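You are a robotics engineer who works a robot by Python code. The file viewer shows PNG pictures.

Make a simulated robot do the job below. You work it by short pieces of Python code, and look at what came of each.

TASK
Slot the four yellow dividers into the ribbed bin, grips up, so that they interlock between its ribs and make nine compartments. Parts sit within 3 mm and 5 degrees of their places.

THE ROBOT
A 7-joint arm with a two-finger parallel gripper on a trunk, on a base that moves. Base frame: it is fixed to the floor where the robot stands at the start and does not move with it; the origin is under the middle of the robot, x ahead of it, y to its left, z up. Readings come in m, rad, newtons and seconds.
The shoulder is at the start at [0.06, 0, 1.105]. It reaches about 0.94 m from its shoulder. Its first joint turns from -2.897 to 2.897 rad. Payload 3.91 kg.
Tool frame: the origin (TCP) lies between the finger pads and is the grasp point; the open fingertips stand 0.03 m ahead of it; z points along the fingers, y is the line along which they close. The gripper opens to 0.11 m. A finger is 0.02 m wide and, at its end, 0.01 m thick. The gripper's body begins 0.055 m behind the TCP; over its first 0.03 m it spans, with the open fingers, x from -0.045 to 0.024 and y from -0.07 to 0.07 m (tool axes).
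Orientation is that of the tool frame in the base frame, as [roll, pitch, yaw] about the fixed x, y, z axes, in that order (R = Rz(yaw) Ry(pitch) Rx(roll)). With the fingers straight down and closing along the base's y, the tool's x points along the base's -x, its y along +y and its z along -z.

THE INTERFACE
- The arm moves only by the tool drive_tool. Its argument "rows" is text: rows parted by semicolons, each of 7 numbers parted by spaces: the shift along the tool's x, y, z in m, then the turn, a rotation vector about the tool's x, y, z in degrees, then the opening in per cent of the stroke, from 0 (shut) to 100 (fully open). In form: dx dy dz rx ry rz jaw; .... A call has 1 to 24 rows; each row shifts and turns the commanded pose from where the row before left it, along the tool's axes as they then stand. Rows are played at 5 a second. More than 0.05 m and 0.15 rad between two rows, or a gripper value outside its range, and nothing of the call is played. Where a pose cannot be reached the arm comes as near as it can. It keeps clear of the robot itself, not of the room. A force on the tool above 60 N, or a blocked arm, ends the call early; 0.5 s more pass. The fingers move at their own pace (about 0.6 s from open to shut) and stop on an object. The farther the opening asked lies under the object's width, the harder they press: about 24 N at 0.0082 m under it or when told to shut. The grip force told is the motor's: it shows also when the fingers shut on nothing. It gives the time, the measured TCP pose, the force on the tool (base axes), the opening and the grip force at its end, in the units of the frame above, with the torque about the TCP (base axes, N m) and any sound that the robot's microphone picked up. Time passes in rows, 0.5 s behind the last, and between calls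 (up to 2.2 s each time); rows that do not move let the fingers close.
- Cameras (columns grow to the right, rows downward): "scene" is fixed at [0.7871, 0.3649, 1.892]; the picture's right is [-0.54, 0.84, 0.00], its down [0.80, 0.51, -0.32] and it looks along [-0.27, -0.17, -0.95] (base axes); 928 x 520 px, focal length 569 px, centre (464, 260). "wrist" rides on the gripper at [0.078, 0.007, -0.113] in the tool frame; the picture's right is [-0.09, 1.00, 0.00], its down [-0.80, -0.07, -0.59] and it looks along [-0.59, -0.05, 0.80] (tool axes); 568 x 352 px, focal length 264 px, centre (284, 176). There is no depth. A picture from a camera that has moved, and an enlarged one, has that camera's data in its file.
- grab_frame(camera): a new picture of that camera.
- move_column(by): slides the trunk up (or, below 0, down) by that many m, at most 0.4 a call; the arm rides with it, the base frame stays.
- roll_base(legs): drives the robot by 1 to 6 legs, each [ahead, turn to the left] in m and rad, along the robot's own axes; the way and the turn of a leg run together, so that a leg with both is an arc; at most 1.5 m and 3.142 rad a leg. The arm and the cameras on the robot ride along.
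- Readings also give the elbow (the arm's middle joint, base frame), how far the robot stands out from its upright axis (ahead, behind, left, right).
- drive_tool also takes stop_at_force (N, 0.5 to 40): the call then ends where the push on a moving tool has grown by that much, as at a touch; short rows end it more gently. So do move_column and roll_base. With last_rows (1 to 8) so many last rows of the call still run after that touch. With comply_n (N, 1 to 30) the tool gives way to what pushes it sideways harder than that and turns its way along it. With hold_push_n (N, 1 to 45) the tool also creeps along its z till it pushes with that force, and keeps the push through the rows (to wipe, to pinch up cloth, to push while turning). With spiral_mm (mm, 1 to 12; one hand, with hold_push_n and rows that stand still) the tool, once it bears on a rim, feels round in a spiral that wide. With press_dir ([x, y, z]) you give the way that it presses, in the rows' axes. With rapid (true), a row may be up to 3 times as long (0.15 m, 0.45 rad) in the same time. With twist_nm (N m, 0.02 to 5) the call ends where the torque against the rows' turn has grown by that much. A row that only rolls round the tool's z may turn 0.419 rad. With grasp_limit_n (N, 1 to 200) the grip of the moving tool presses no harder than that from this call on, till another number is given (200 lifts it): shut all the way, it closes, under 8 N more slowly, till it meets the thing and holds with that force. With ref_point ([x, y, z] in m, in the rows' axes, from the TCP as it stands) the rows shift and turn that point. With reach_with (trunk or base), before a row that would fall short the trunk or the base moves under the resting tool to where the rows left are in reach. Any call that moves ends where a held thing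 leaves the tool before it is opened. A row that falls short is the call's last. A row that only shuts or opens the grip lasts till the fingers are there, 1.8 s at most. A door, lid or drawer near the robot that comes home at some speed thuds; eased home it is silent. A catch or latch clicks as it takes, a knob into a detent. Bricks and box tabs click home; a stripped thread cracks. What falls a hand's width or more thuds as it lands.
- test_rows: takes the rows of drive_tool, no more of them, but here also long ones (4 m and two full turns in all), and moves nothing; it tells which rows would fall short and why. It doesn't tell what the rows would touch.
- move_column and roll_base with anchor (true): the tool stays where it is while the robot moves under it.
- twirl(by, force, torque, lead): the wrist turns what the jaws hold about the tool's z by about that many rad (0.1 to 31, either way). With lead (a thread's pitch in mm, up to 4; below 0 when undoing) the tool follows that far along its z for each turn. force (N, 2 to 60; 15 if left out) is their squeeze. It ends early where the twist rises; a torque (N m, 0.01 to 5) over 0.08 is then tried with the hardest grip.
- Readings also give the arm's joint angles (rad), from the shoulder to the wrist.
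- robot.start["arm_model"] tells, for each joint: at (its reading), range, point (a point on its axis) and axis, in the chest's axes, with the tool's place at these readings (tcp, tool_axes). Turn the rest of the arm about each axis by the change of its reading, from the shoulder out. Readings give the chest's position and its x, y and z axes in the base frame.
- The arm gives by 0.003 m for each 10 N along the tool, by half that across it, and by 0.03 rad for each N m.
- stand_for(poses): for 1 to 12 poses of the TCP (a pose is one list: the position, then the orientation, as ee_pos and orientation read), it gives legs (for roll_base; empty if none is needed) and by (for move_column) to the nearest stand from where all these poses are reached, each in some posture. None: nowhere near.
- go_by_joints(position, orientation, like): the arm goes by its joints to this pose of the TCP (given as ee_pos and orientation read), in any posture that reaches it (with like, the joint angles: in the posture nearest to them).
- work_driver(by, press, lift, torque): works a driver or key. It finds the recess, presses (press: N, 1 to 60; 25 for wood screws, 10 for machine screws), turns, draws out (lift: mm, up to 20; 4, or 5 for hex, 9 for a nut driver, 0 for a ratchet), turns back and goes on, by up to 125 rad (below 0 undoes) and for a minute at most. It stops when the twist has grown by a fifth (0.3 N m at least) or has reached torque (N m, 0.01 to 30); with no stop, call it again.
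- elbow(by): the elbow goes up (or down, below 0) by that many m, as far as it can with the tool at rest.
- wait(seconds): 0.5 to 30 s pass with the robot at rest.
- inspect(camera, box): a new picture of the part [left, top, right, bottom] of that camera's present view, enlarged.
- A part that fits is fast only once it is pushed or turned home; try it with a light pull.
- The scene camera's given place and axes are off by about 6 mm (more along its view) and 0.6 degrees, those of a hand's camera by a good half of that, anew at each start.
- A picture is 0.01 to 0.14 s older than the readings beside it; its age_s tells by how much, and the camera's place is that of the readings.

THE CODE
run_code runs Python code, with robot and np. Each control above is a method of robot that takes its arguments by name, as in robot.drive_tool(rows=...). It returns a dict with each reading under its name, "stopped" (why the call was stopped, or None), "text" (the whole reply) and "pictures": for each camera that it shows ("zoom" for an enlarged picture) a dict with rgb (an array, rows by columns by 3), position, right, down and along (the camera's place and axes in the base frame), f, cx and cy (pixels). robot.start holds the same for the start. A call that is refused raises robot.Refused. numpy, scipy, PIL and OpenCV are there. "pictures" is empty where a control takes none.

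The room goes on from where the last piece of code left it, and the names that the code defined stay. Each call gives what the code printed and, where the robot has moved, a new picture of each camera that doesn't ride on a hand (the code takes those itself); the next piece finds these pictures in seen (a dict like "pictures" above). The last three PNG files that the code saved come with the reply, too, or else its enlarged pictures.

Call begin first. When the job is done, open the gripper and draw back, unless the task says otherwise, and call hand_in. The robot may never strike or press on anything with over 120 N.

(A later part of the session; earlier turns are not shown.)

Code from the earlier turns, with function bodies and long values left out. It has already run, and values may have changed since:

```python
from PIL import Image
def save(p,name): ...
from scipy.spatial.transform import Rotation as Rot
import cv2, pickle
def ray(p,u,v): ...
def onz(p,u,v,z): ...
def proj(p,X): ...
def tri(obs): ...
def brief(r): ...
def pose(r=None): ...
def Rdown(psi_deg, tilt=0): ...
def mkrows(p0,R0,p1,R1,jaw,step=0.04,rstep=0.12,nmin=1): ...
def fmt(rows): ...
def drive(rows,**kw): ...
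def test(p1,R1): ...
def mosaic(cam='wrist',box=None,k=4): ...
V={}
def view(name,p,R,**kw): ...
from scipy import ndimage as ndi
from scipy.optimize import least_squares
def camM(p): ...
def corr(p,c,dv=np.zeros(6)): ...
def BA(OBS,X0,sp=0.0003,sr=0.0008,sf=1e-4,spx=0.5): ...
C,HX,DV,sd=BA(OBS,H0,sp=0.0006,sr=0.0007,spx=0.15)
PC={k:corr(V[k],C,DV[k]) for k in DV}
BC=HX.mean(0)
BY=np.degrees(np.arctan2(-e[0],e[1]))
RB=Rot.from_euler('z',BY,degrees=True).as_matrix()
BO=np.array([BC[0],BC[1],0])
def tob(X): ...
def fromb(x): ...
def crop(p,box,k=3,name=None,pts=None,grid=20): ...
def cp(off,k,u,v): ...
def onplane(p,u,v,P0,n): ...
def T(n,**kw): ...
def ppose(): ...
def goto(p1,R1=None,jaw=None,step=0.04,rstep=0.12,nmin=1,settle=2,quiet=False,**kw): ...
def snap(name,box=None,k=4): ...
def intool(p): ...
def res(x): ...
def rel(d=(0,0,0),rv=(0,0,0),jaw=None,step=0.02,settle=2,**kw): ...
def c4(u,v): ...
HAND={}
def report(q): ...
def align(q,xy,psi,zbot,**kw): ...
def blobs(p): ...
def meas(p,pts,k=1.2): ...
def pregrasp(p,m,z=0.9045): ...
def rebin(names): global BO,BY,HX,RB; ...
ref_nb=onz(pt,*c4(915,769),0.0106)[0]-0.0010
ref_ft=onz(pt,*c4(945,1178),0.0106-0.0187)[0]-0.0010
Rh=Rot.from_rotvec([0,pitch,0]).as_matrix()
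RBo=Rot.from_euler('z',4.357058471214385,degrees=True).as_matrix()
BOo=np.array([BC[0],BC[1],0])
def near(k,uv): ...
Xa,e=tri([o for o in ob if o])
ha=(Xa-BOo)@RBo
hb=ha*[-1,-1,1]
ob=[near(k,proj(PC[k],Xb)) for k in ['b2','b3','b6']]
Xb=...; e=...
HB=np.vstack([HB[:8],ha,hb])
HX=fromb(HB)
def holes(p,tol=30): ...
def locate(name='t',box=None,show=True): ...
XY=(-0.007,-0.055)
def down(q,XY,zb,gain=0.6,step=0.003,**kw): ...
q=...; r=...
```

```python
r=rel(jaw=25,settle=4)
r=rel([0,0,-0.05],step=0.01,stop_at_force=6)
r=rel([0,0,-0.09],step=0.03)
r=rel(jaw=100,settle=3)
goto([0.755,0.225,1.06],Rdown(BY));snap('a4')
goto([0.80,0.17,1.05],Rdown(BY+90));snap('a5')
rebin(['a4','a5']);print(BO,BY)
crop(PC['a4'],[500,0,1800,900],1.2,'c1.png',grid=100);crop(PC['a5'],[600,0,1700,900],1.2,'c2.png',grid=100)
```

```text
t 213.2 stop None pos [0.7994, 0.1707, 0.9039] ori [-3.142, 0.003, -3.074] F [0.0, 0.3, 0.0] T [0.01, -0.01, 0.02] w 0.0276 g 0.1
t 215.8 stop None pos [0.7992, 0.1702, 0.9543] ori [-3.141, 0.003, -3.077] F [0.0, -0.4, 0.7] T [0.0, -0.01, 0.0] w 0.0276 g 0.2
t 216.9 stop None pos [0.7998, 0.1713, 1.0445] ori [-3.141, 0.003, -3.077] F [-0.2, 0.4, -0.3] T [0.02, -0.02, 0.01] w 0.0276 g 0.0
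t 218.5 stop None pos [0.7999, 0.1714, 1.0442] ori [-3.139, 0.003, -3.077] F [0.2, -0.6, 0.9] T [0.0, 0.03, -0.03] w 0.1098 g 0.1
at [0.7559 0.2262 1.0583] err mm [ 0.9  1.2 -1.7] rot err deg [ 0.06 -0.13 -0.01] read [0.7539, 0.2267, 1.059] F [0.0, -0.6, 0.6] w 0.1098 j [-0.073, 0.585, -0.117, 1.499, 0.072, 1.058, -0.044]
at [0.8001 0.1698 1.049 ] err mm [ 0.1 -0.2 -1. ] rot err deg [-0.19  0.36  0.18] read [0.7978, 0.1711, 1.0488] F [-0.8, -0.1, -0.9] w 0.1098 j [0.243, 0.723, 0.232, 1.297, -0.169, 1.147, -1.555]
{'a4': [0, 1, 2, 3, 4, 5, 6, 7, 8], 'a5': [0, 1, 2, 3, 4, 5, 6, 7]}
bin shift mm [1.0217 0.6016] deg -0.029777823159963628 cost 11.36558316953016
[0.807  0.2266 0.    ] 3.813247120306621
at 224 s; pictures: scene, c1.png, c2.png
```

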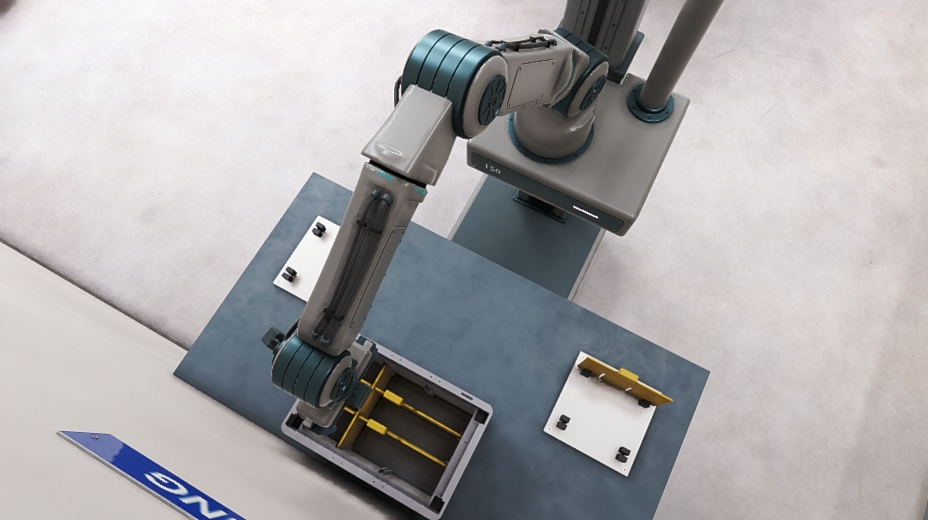

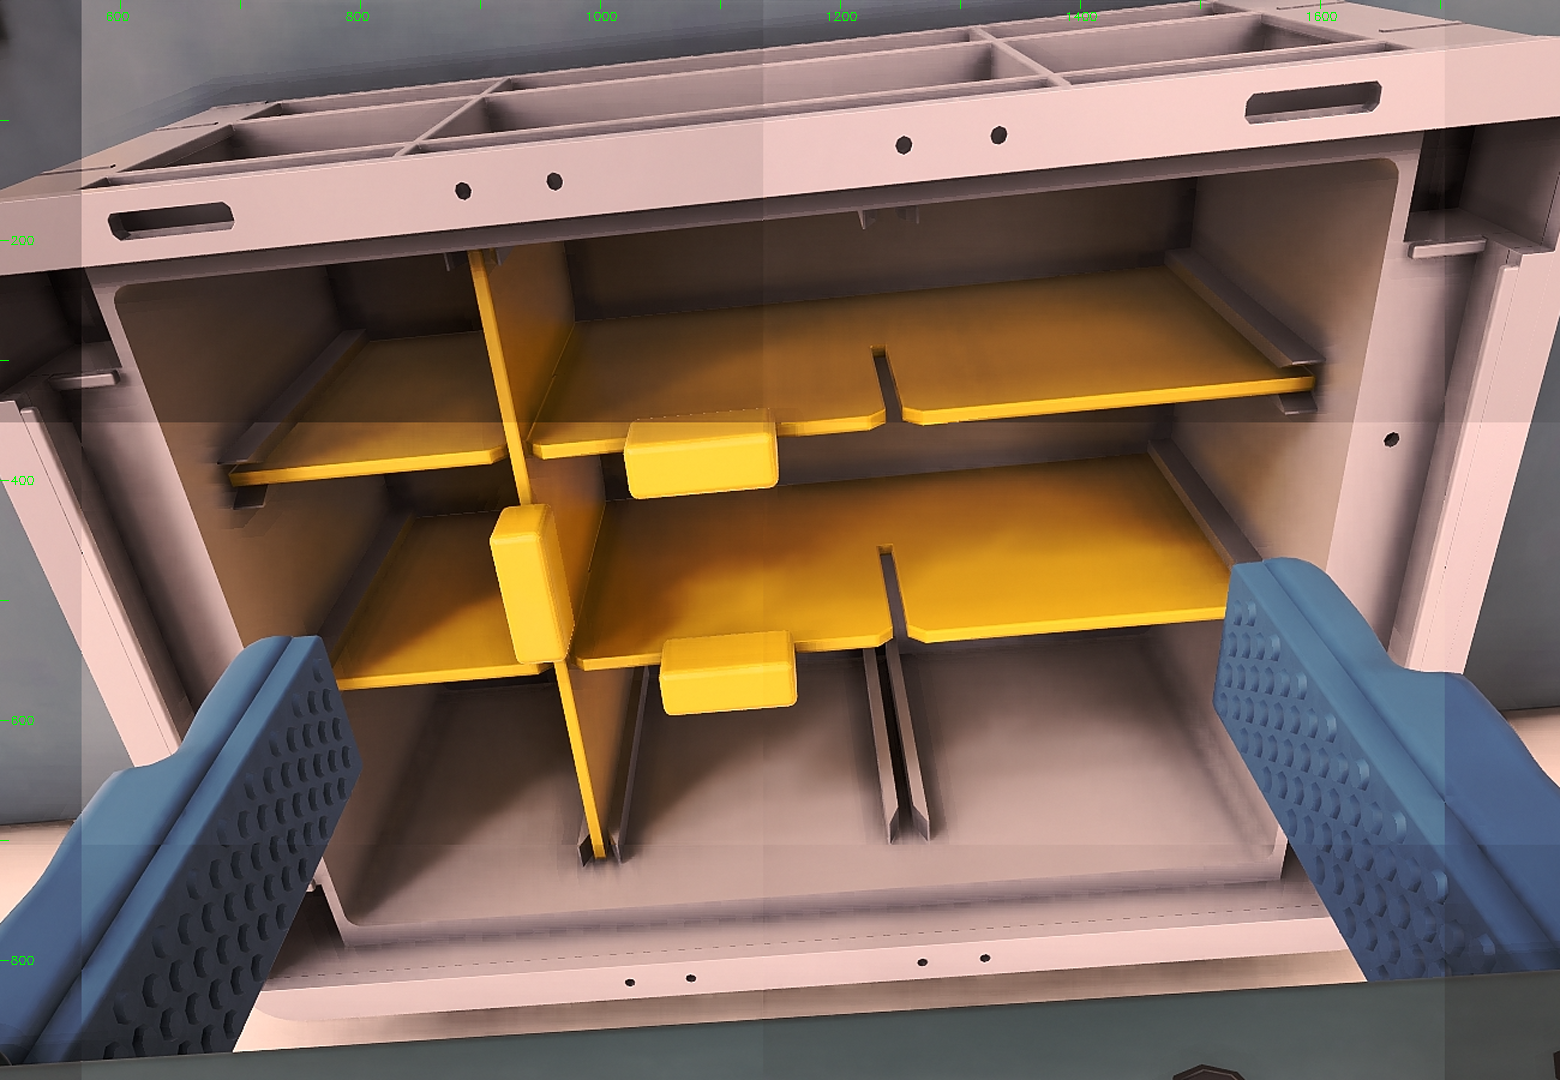

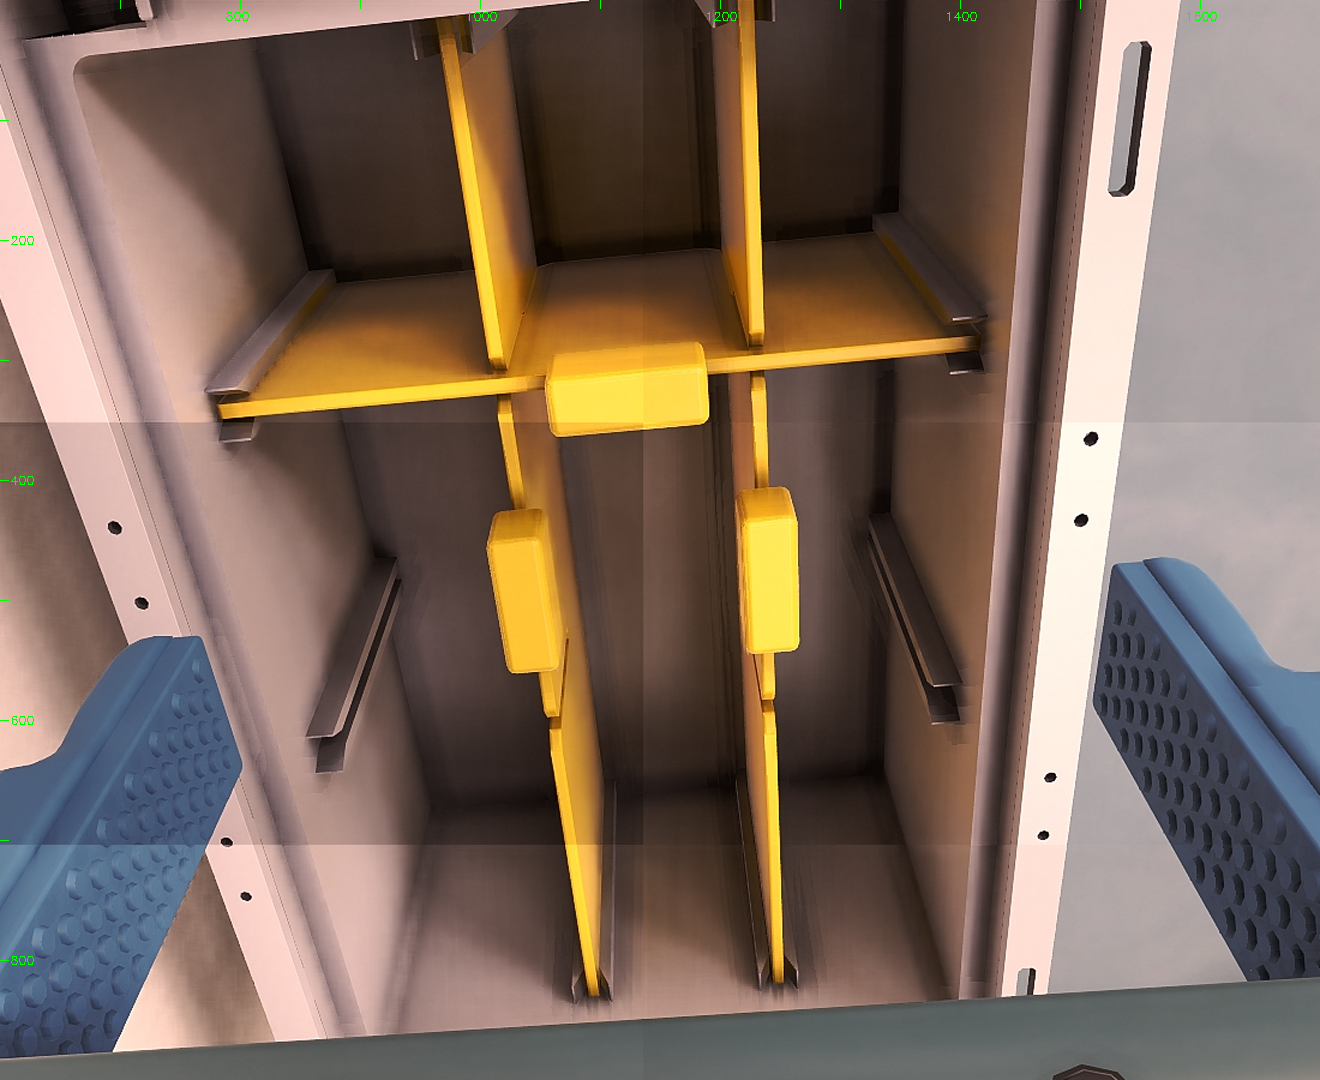

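```python
def T2(n,a,b):
    X,e=tri([(PC['a4'],*cp((500,0),1.2,*a)),(PC['a5'],*cp((600,0),1.2,*b))]);print(n,np.round(tob(X)*1000,1),np.abs(e).max())
T2('short far end -y',(594,858),(219,405));T2('short far end +y',(606,857),(222,419))
T2('near long +y end',(1311,378),(784,982))
q=PC['a4']
for n,uv,x in [('n2a',(871,347),-0.0355),('n2b',(886,346),-0.0355),('n2a',(877,545),0.0185),('n2b',(892,544),0.0185)]:
    print(n,np.round(1000*tob(onplane(q,*cp((500,0),1.2,*uv),fromb([x,0,0]),RB[:,0])),1))
r=rel(jaw=36,settle=1)
goto([0.58,0.48,1.05],Rdown(93.7))
goto([0.5255,0.533,0.985],Rdown(93.7),step=0.02)
p=snap('g1',box=[142,0,426,264]);crop(p,[0,0,1136,1056],1.2,'c1.png',grid=50)
```

```text
short far end -y [ 79.4 -57.1 891.4] 0.1
short far end +y [ 80.  -53.9 890.6] 0.0
near long +y end [-35.6 119.7 891.6] 0.0
n2a [-35.5  28.3 837.3]
n2b [-35.5  32.1 837.6]
n2a [ 18.5  27.8 836.5]
n2b [ 18.5  32.  836.7]
t 225.3 stop None pos [0.7977, 0.1711, 1.0488] ori [3.135, -0.002, -1.504] F [0.2, 0.0, 0.0] T [0.01, -0.01, 0.02] w 0.0396 g 0.1
at [0.5788 0.4804 1.0477] err mm [-1.2  0.4 -2.3] rot err deg [-0.08 -0.25  0.16] read [0.5779, 0.4806, 1.0475] F [-0.1, 0.2, -0.3] w 0.0396 j [-0.302, 0.435, 0.344, 1.815, -0.183, 0.92, -0.829]
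at [0.5262 0.5318 0.986 ] err mm [ 0.7 -1.2  1. ] rot err deg [ 0.26  0.09 -0.32] read [0.5252, 0.5329, 0.9873] F [-1.5, -0.2, -0.5] w 0.0396 j [-0.459, 0.522, 0.335, 1.887, -0.232, 0.768, -0.627]
at 230 s; pictures: scene, c1.png
```

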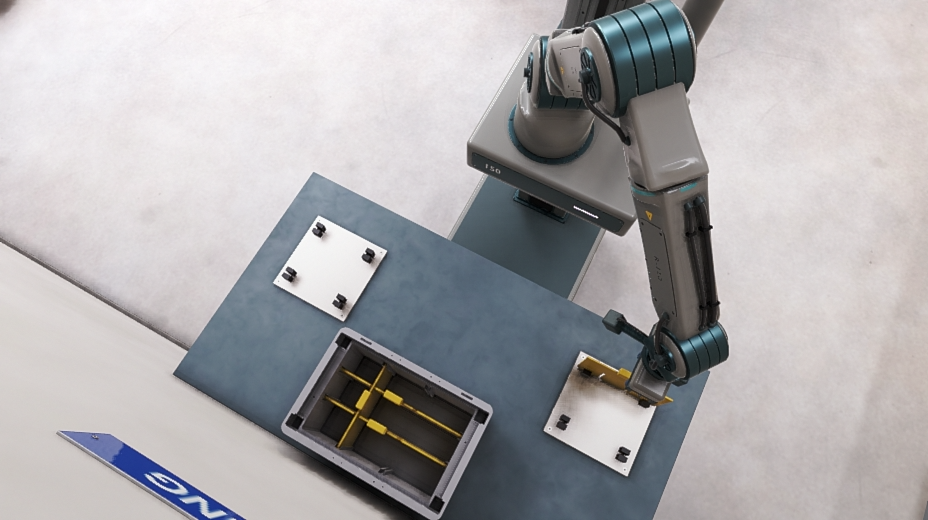

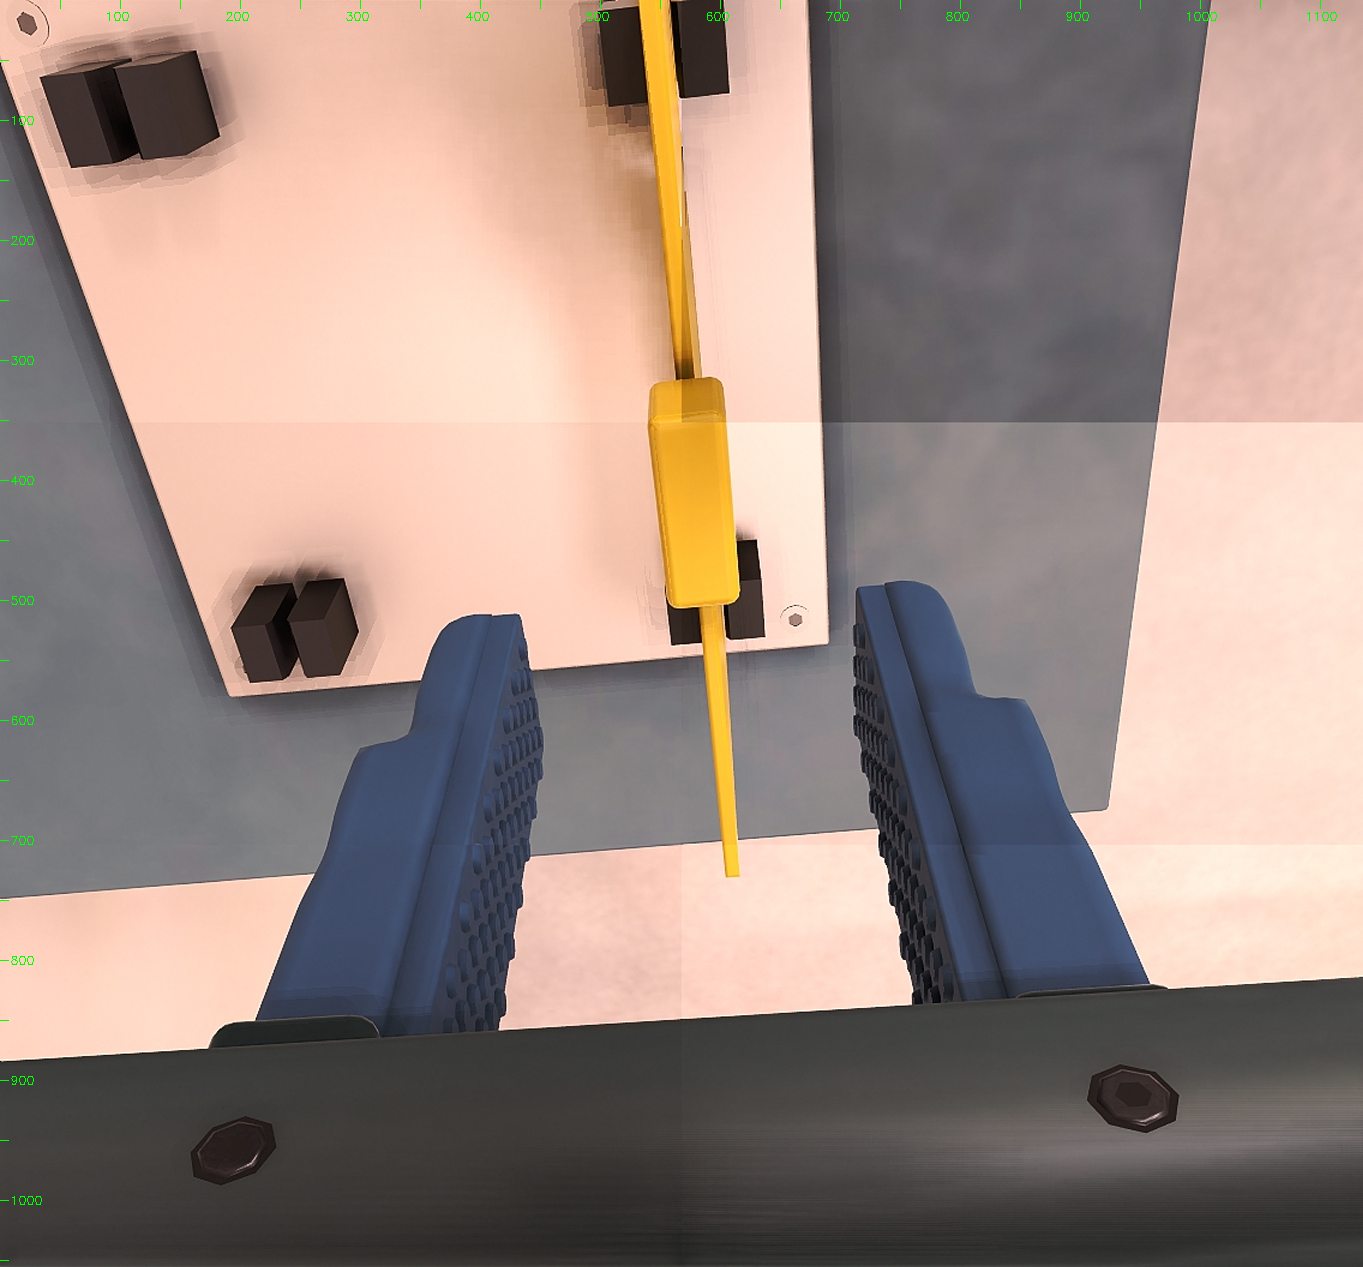

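```python
m=meas(p,[('fL',(725,877),0.8925),('fR',(739,876),0.8925),('nL',(639,0),0.8925),('nR',(660,0),0.8925),('g1',(667,608),0.9112),('g2',(739,602),0.9112),('g3',(648,420),0.9112),('g4',(725,414),0.9112)])
t,Rt=pregrasp(p,m);t=t+Rt@[0.0035,0,0]
goto([t[0],t[1],0.95],Rt,step=0.01)
goto(t,Rt,step=0.01,stop_at_force=8)
p=snap('g2',box=[142,0,426,264]);crop(p,[300,0,860,900],1.5,'c1.png',grid=50)
```

```text
fL [520.5 617.5 892.5] bin [-259.9  409.1  892.5] tool [-85.2   0.4  94.1]
fR [517.5 617.4 892.5] bin [-262.8  409.1  892.5] tool [-85.2   3.4  94.1]
nL [530.3 465.  892.5] bin [-260.2  256.3  892.5] tool [67.6 -0.3 93.3]
nR [527.5 465.1 892.5] bin [-263.   256.5  892.5] tool [67.4  2.5 93.3]
g1 [529.6 546.4 911.2] bin [-255.5  337.6  911.2] tool [-13.8  -4.4  75. ]
g2 [517.9 545.7 911.2] bin [-267.2  337.7  911.2] tool [-13.8   7.3  75. ]
g3 [531.2 515.7 911.2] bin [-255.9  306.9  911.2] tool [16.9 -4.2 74.8]
g4 [519.8 515.2 911.2] bin [-267.4  307.1  911.2] tool [16.7  7.2 74.9]
psi 93.71074416555257 target [0.5254 0.5308 0.9045]
at [0.5253 0.5281 0.9513] err mm [-0.3  0.7  1.3] rot err deg [-0.02 -0.2   0.07] read [0.5252, 0.5284, 0.9526] F [0.3, -0.3, 0.3] w 0.0396 j [-0.473, 0.576, 0.309, 1.916, -0.269, 0.686, -0.609]
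at [0.5244 0.5286 0.9065] err mm [-1.2  1.2  2. ] rot err deg [-0.12 -0.09  0.16] read [0.524, 0.5284, 0.9055] F [0.8, 0.1, -0.2] w 0.0396 j [-0.506, 0.665, 0.272, 1.929, -0.309, 0.586, -0.572]
at 234 s; pictures: scene, c1.png
```

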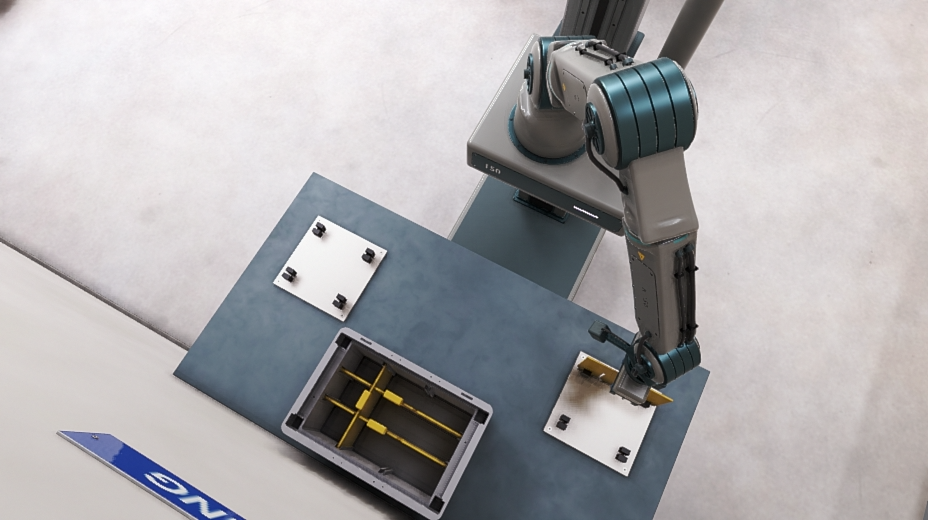

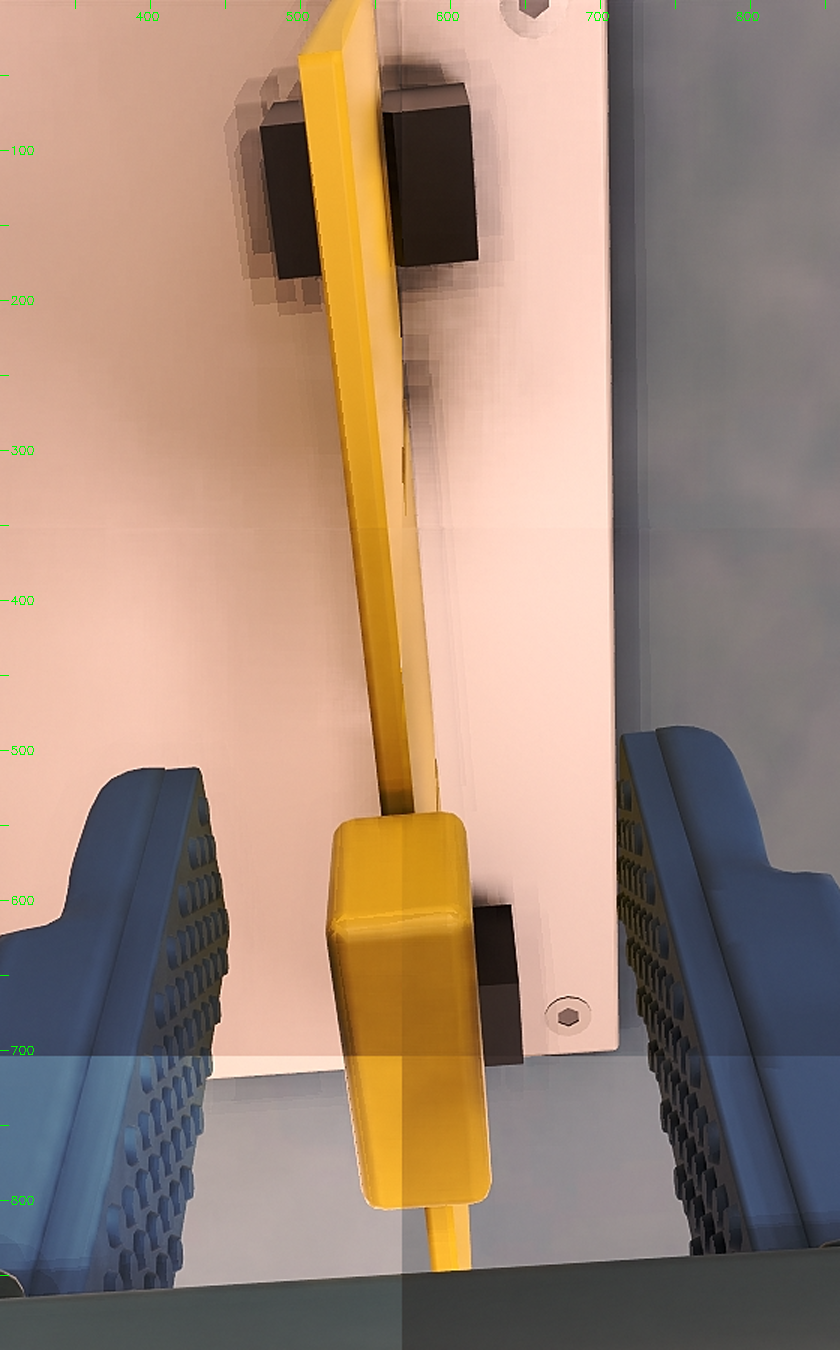

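```python
r=rel([-0.0010,-0.0006,0.001],jaw=14,settle=3)
r=rel(jaw=0,settle=4)
p=snap('g3',box=[142,0,426,264]);print(p['tcp'],np.degrees(Rot.from_matrix(p['R']@Rt.T).as_rotvec()))
r=rel([0,0,-0.03],step=0.005,stop_at_force=12)
p=snap('g4',box=[142,0,426,264]);print(p['tcp'])
Image.fromarray(np.hstack([crop(PC[k],[380,0,800,900],1.5,grid=50) for k in ('g3','g4')])).save('c1.png')
```

```text
t 235.2 stop None pos [0.5238, 0.53, 0.9055] ori [3.138, -0.005, -1.504] F [-0.6, -0.7, 0.2] T [0.01, 0.0, -0.01] w 0.0154 g 0.1
t 236.6 stop None pos [0.5239, 0.5302, 0.9055] ori [3.138, -0.005, -1.504] F [-0.3, 0.2, -0.8] T [0.0, -0.02, -0.02] w 0.0113 g 24.2
[0.527  0.529  0.9048] [-0.3415  0.1522  0.161 ]
t 239.0 stop None pos [0.5255, 0.5299, 0.934] ori [3.138, -0.005, -1.504] F [0.0, 0.1, -1.3] T [-0.04, 0.05, -0.02] w 0.0113 g 23.6
[0.5253 0.5286 0.9352]
at 240 s; pictures: scene, c1.png
```

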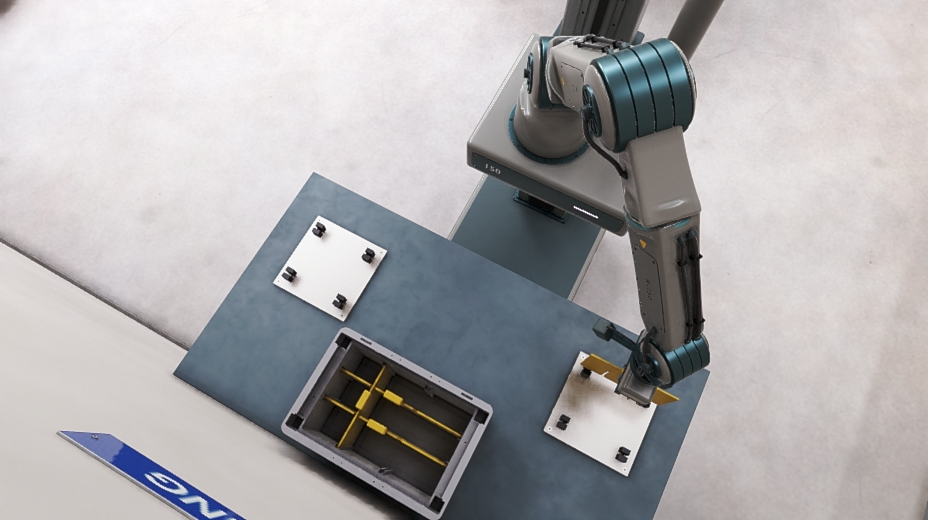

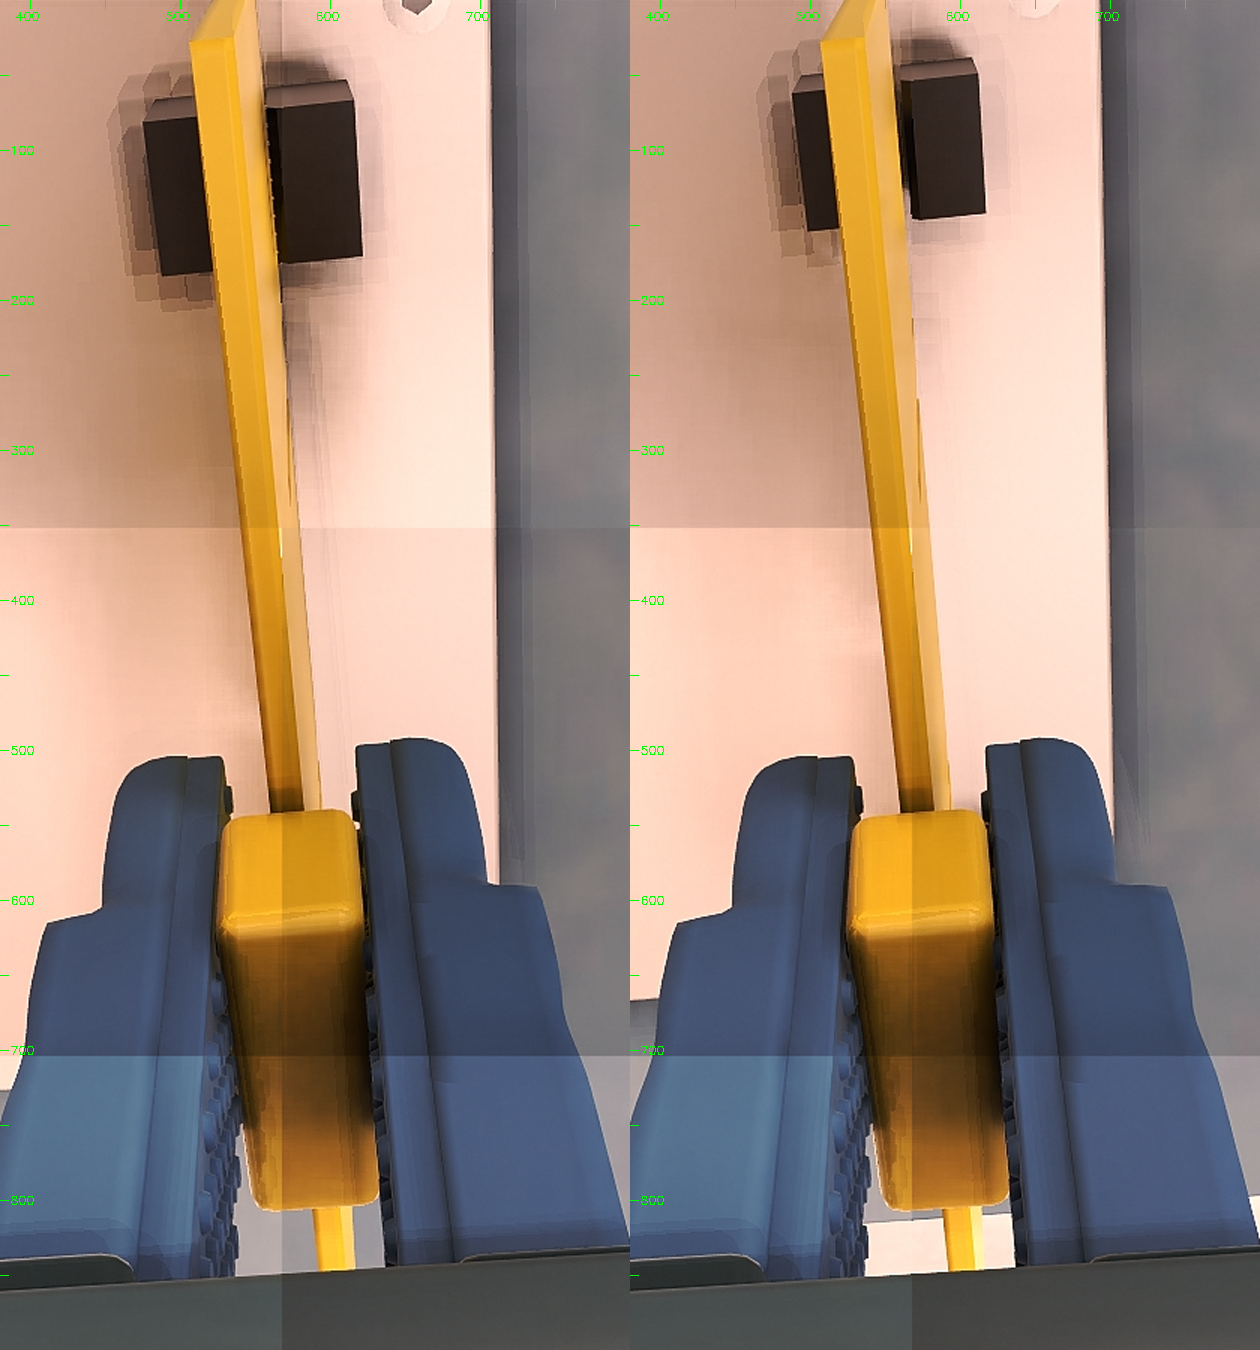

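```python
pt=intool(PC['g4'])
pitch=Rot.from_matrix(PC['g3']['R'].T@Rt).as_rotvec()[1];print('pitch deg',np.degrees(pitch))
Rh=Rot.from_rotvec([0,pitch,0]).as_matrix()
for zt in (0.011,0.012,0.013):
    e=(onz(pt,*c4(821,40),zt)+onz(pt,*c4(862,37),zt))/2
    print(zt,'by end',e[0]-0.073,e[1],'by grip',onz(pt,*c4(918,812),zt)[0]-ref_nb,onz(pt,*c4(947,1209),zt-0.0187)[0]-ref_ft,'far y',onz(pt,*c4(962,1270),zt))
HAND.update(o=np.array([-0.0032,0.0009,0.0115]),R=Rh,xa=0.073,xb=-0.087)
p0,R0=ppose()
goto([p0[0],p0[1],1.075],R0,step=0.03)
goto([0.66,0.38,1.08],Rdown(BY+30),step=0.03,rstep=0.1)
tg=fromb([-0.010,0.029,1.07])
goto(tg,Rdown(BY),step=0.03,rstep=0.1)
q=locate('h1');report(q)
XY=(-0.007,0.030)
for zb in (0.938,0.924):
    r=align(q,XY,0,zb,step=0.004,stop_at_force=4)
    q=locate();report(q)
    if r['stopped']: break
r=robot.inspect(camera='scene',box=[310,350,490,490]);save(r['pictures']['zoom'],'c2.png')
crop(q,[0,0,2272,1056],0.7,'c1.png',grid=100)
```

```text
pitch deg -0.33090080080948975
0.011 by end -0.0031624188346439513 0.0010253467966401205 by grip -0.0033580724710838214 -0.0030345305978712184 far y [-0.0438  0.0007  0.011 ]
0.012 by end -0.0032298559850595654 0.0009814533940636049 by grip -0.0038880372615847578 -0.003942050567437447 far y [-0.0447  0.0006  0.012 ]
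0.013 by end -0.0032972931354751794 0.0009375599914870905 by grip -0.004418002052085708 -0.004849570537003675 far y [-0.0457  0.0006  0.013 ]
at [0.528  0.5291 1.0738] err mm [ 2.7  0.5 -1.2] rot err deg [-0.06 -0.09  0.02] read [0.526, 0.5281, 1.0742] F [-0.5, 1.0, -0.7] w 0.0113 j [-0.41, 0.389, 0.384, 1.805, -0.171, 0.988, -0.689]
at [0.6576 0.3774 1.079 ] err mm [-2.4 -2.6 -1. ] rot err deg [ 0.56  0.06 -0.23] read [0.6575, 0.3779, 1.0785] F [0.0, 0.3, -0.2] w 0.0113 j [-0.229, 0.415, 0.101, 1.716, -0.038, 1.007, -0.162]
at [0.7943 0.2552 1.0701] err mm [-0.7  0.4  0.1] rot err deg [-0.36 -0.17 -0.05] read [0.7937, 0.2564, 1.0699] F [0.5, -0.1, -0.8] w 0.0113 j [-0.087, 0.688, -0.08, 1.283, 0.047, 1.169, 0.023]
holes [4, 8, 9] maxres px 0.14 dev [ 1.4  0.  -0.9  0.  -0.3 -0.3]
bottom a [-78.2  30.  952.6] bottom b [ 81.8  30.  954. ] top mid [  -6.2   30.7 1057.8] F [-0.8, 0.7, -1.0]
t 247.9 stop None pos [0.7938, 0.2549, 1.0547] ori [-3.14, -0.001, -3.075] F [-0.3, -0.3, -0.6] T [0.0, 0.01, 0.02] w 0.0113 g 24.1
holes [4, 8] maxres px 0.04 dev [ 1.6 -0.2 -0.7 -0.1 -0.2  0.3]
bottom a [-78.9  29.3 938.3] bottom b [ 81.1  29.3 939. ] top mid [  -6.4   29.2 1043.1] F [-0.4, 0.0, 0.2]
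t 249.9 stop None pos [0.7932, 0.2558, 1.0427] ori [3.138, -0.014, -3.076] F [-0.4, 0.1, -0.6] T [0.0, 0.0, -0.02] w 0.0113 g 23.9
holes [4, 8] maxres px 0.03 dev [ 1.6 -0.6  0.3  0.  -0.1 -0.5]
bottom a [-80.8  30.6 926.1] bottom b [ 79.2  30.6 924.8] top mid [  -7.    30.1 1030. ] F [-0.6, 0.5, -0.5]
at 251 s; pictures: scene, c2.png, c1.png
```

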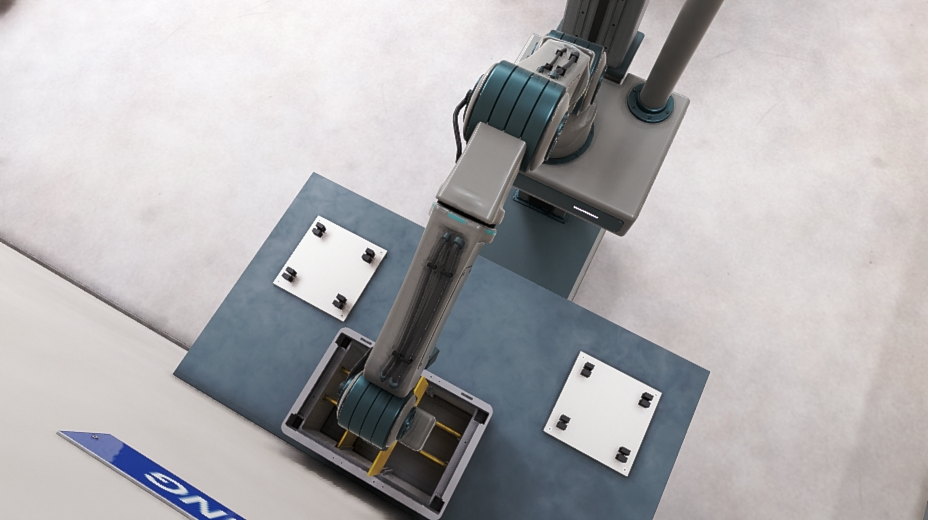

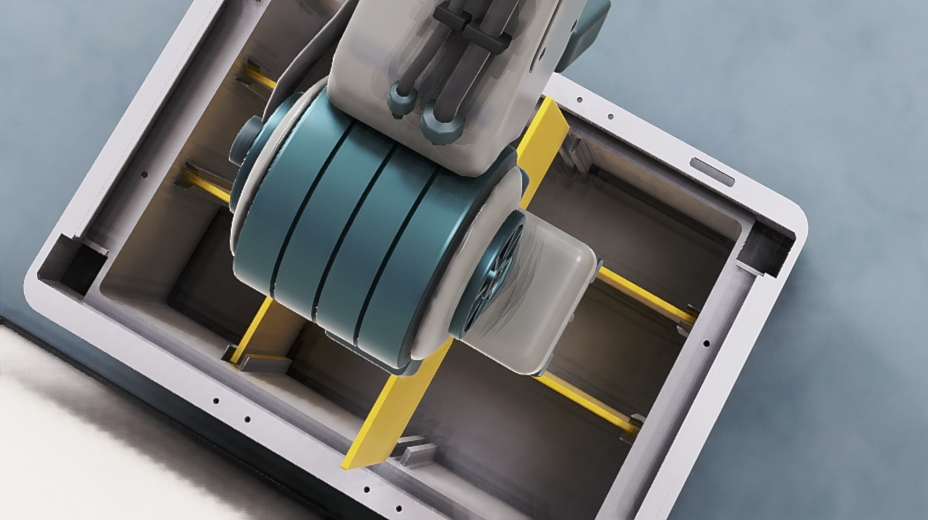

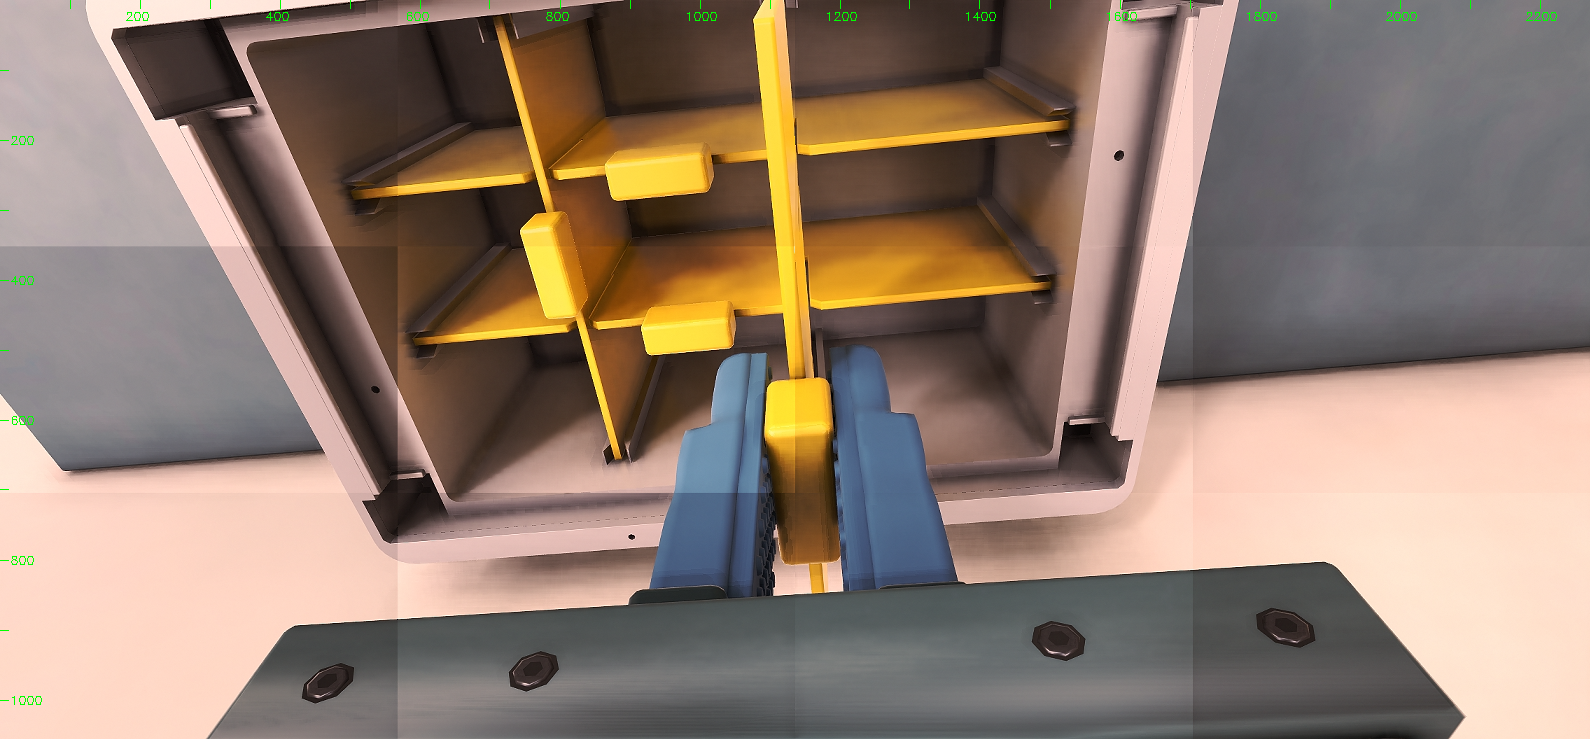

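```python
BO=BO+[-0.0010,0.0002,0];HX=fromb(HB)
def blobs(p):
    g=p['rgb'].astype(np.float32).mean(2);out=[]
    bg=cv2.morphologyEx(cv2.GaussianBlur(g,(0,0),1.5),cv2.MORPH_CLOSE,cv2.getStructuringElement(cv2.MORPH_ELLIPSE,(35,35)))
    m=(g<0.55*bg)&(bg>60)
    lab,n=ndi.label(m)
    for i,s in enumerate(ndi.find_objects(lab)):
        a=(lab[s]==i+1);A=a.sum();h,w=a.shape
        if 25<A<900 and max(h,w)/min(h,w)<2.0 and A/(h*w)>0.6:
            yy,xx=np.nonzero(a);out.append((xx.mean()+s[1].start+0.5,yy.mean()+s[0].start+0.5,A))
    return np.array(out)
q=locate();report(q)
e=Rot.from_matrix(q['R'].T@Rdown(BY)@HAND['R'].T).as_rotvec();print(np.degrees(e))
r=rel([0,0,0.006],rv=np.degrees(e)*0.5,step=0.003,stop_at_force=4)
q=locate();report(q)
r=down(q,XY,0.898,stop_at_force=4)
q=locate();report(q)
```

```text
holes [4, 8, 9] maxres px 0.11 dev [ 0.5 -0.4  0.3  0.2 -0.2 -1. ]
bottom a [-80.9  30.6 926. ] bottom b [ 79.1  30.6 924.7] top mid [  -7.    30.1 1029.9] F [-0.3, 0.8, -0.9]
[ 0.2885 -0.4583 -0.0138]
t 252.1 stop None pos [0.793, 0.2565, 1.035] ori [3.138, -0.014, -3.076] F [0.4, 0.7, -0.1] T [0.01, 0.03, -0.02] w 0.0113 g 24.1
holes [4, 8, 9] maxres px 0.23 dev [ 0.1  1.5  0.5  0.2 -0.6  0.9]
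bottom a [-80.8  31.2 920.4] bottom b [ 79.2  31.1 919. ] top mid [  -6.9   30.7 1024.2] F [-0.4, -0.9, -0.2]
t 254.9 stop None pos [0.7929, 0.2557, 1.0136] ori [-3.137, -0.01, -3.075] F [-0.5, -0.2, -0.3] T [-0.03, 0.02, 0.01] w 0.0113 g 24.3
holes [4, 6, 8, 9] maxres px 1.47 dev [ 0.5  0.1  0.2  1.3 -0.   0. ]
bottom a [-79.9  29.4 898. ] bottom b [ 80.1  29.4 897.3] top mid [  -6.4   29.6 1002.2] F [0.1, -0.9, -1.1]
at 256 s; pictures: scene, 1052_zoom.png, 1053_zoom.png, 1054_zoom.png
```

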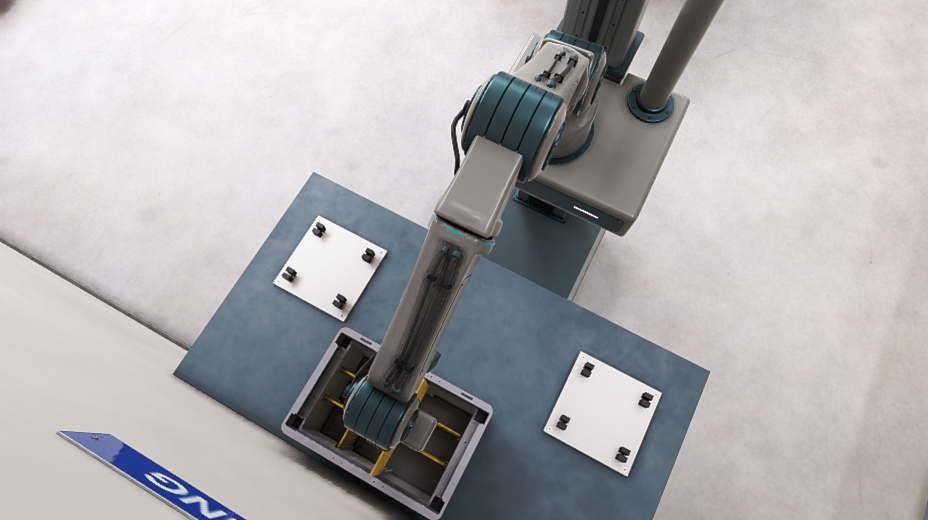

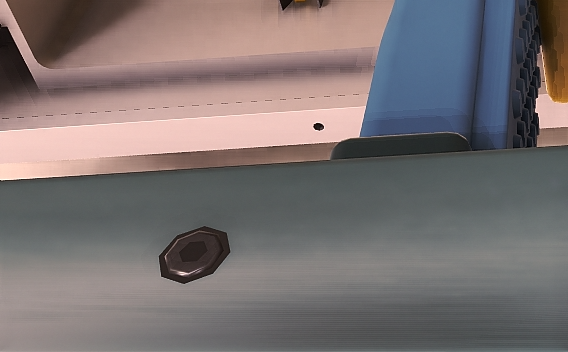

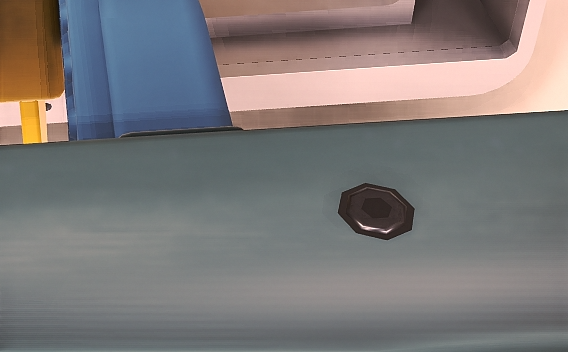

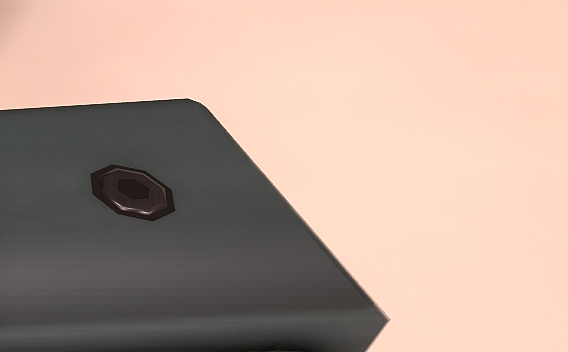

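```python
for zb in (0.876,0.848,0.822,0.795):
    r=down(q,XY,zb,gain=0.4,stop_at_force=4.5)
    q=locate();report(q)
    if r['stopped']: break
else:
    r=rel([0,0,0.015],step=0.001,stop_at_force=3)
    q=locate();report(q)
crop(q,[0,0,2272,1056],0.7,'c1.png',grid=100)
```

```text
t 257.7 stop None pos [0.7946, 0.2557, 0.9924] ori [3.14, -0.01, -3.07] F [-0.4, 1.3, -1.1] T [0.09, 0.08, 0.06] w 0.0113 g 23.8
holes [8, 9] maxres px 0.03 dev [ 0.3  0.9 -0.4 -0.1 -0.1  0.8]
bottom a [-79.9  29.4 876.6] bottom b [ 80.1  30.2 875.8] top mid [ -6.4  29.4 980.7] F [-1.0, 1.4, -0.7]
t 260.9 stop None pos [0.7936, 0.2562, 0.9645] ori [-3.141, -0.01, -3.072] F [-0.1, 0.3, -1.0] T [-0.02, 0.03, 0.0] w 0.0113 g 24.1
holes [8, 9] maxres px 0.04 dev [ 0.3  0.2 -1.2  0.4  0.1 -0.6]
bottom a [-80.   29.8 848.5] bottom b [ 80.   30.2 847.8] top mid [ -6.6  29.9 952.7] F [-0.8, 0.3, -0.6]
t 263.9 stop None pos [0.7928, 0.2558, 0.939] ori [-3.14, -0.01, -3.072] F [-0.2, 0.9, -0.9] T [-0.01, 0.02, 0.0] w 0.0113 g 23.9
holes [8, 9] maxres px 0.07 dev [ 1.3 -0.3 -1.1  0.9  0.2 -1.9]
bottom a [-80.6  29.9 822.9] bottom b [ 79.4  30.2 822.1] top mid [ -7.1  30.1 927. ] F [0.9, -0.1, -0.7]
t 267.1 stop None pos [0.7944, 0.255, 0.9113] ori [3.142, -0.011, -3.073] F [0.5, -0.1, -0.5] T [-0.01, 0.03, 0.0] w 0.0113 g 23.8
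holes [8, 9] maxres px 0.06 dev [-1.2  0.4 -0.9 -1.  -0.3  2.2]
bottom a [-80.1  29.8 793.7] bottom b [ 79.8  30.6 793. ] top mid [ -6.7  30.3 897.9] F [-0.1, -0.1, -1.2]
STOPPED stopped in row 8: the force on the tool changed by as much as was asked; the commanded pose now lies on the row's line, as far along as the tool got
t 269.8 stop stopped in row 8: the force on the tool changed by as much as was asked; the commanded pose now lies on the row's line, as far along as the tool got pos [0.7936, 0.2564, 0.9034] ori [-3.14, -0.008, -3.073] F [-1.2, 0.5, 0.0] T [0.0, -0.05, -0.03] w 0.0113 g 24.6
holes [8, 9] maxres px 0.07 dev [-1.2 -0.1 -0.8 -1.4 -0.3  3. ]
bottom a [-80.3  30.2 787.3] bottom b [ 79.6  31.  786.8] top mid [ -7.   30.8 891.6] F [-0.1, 0.3, -0.3]
at 270 s; pictures: scene, c1.png
```

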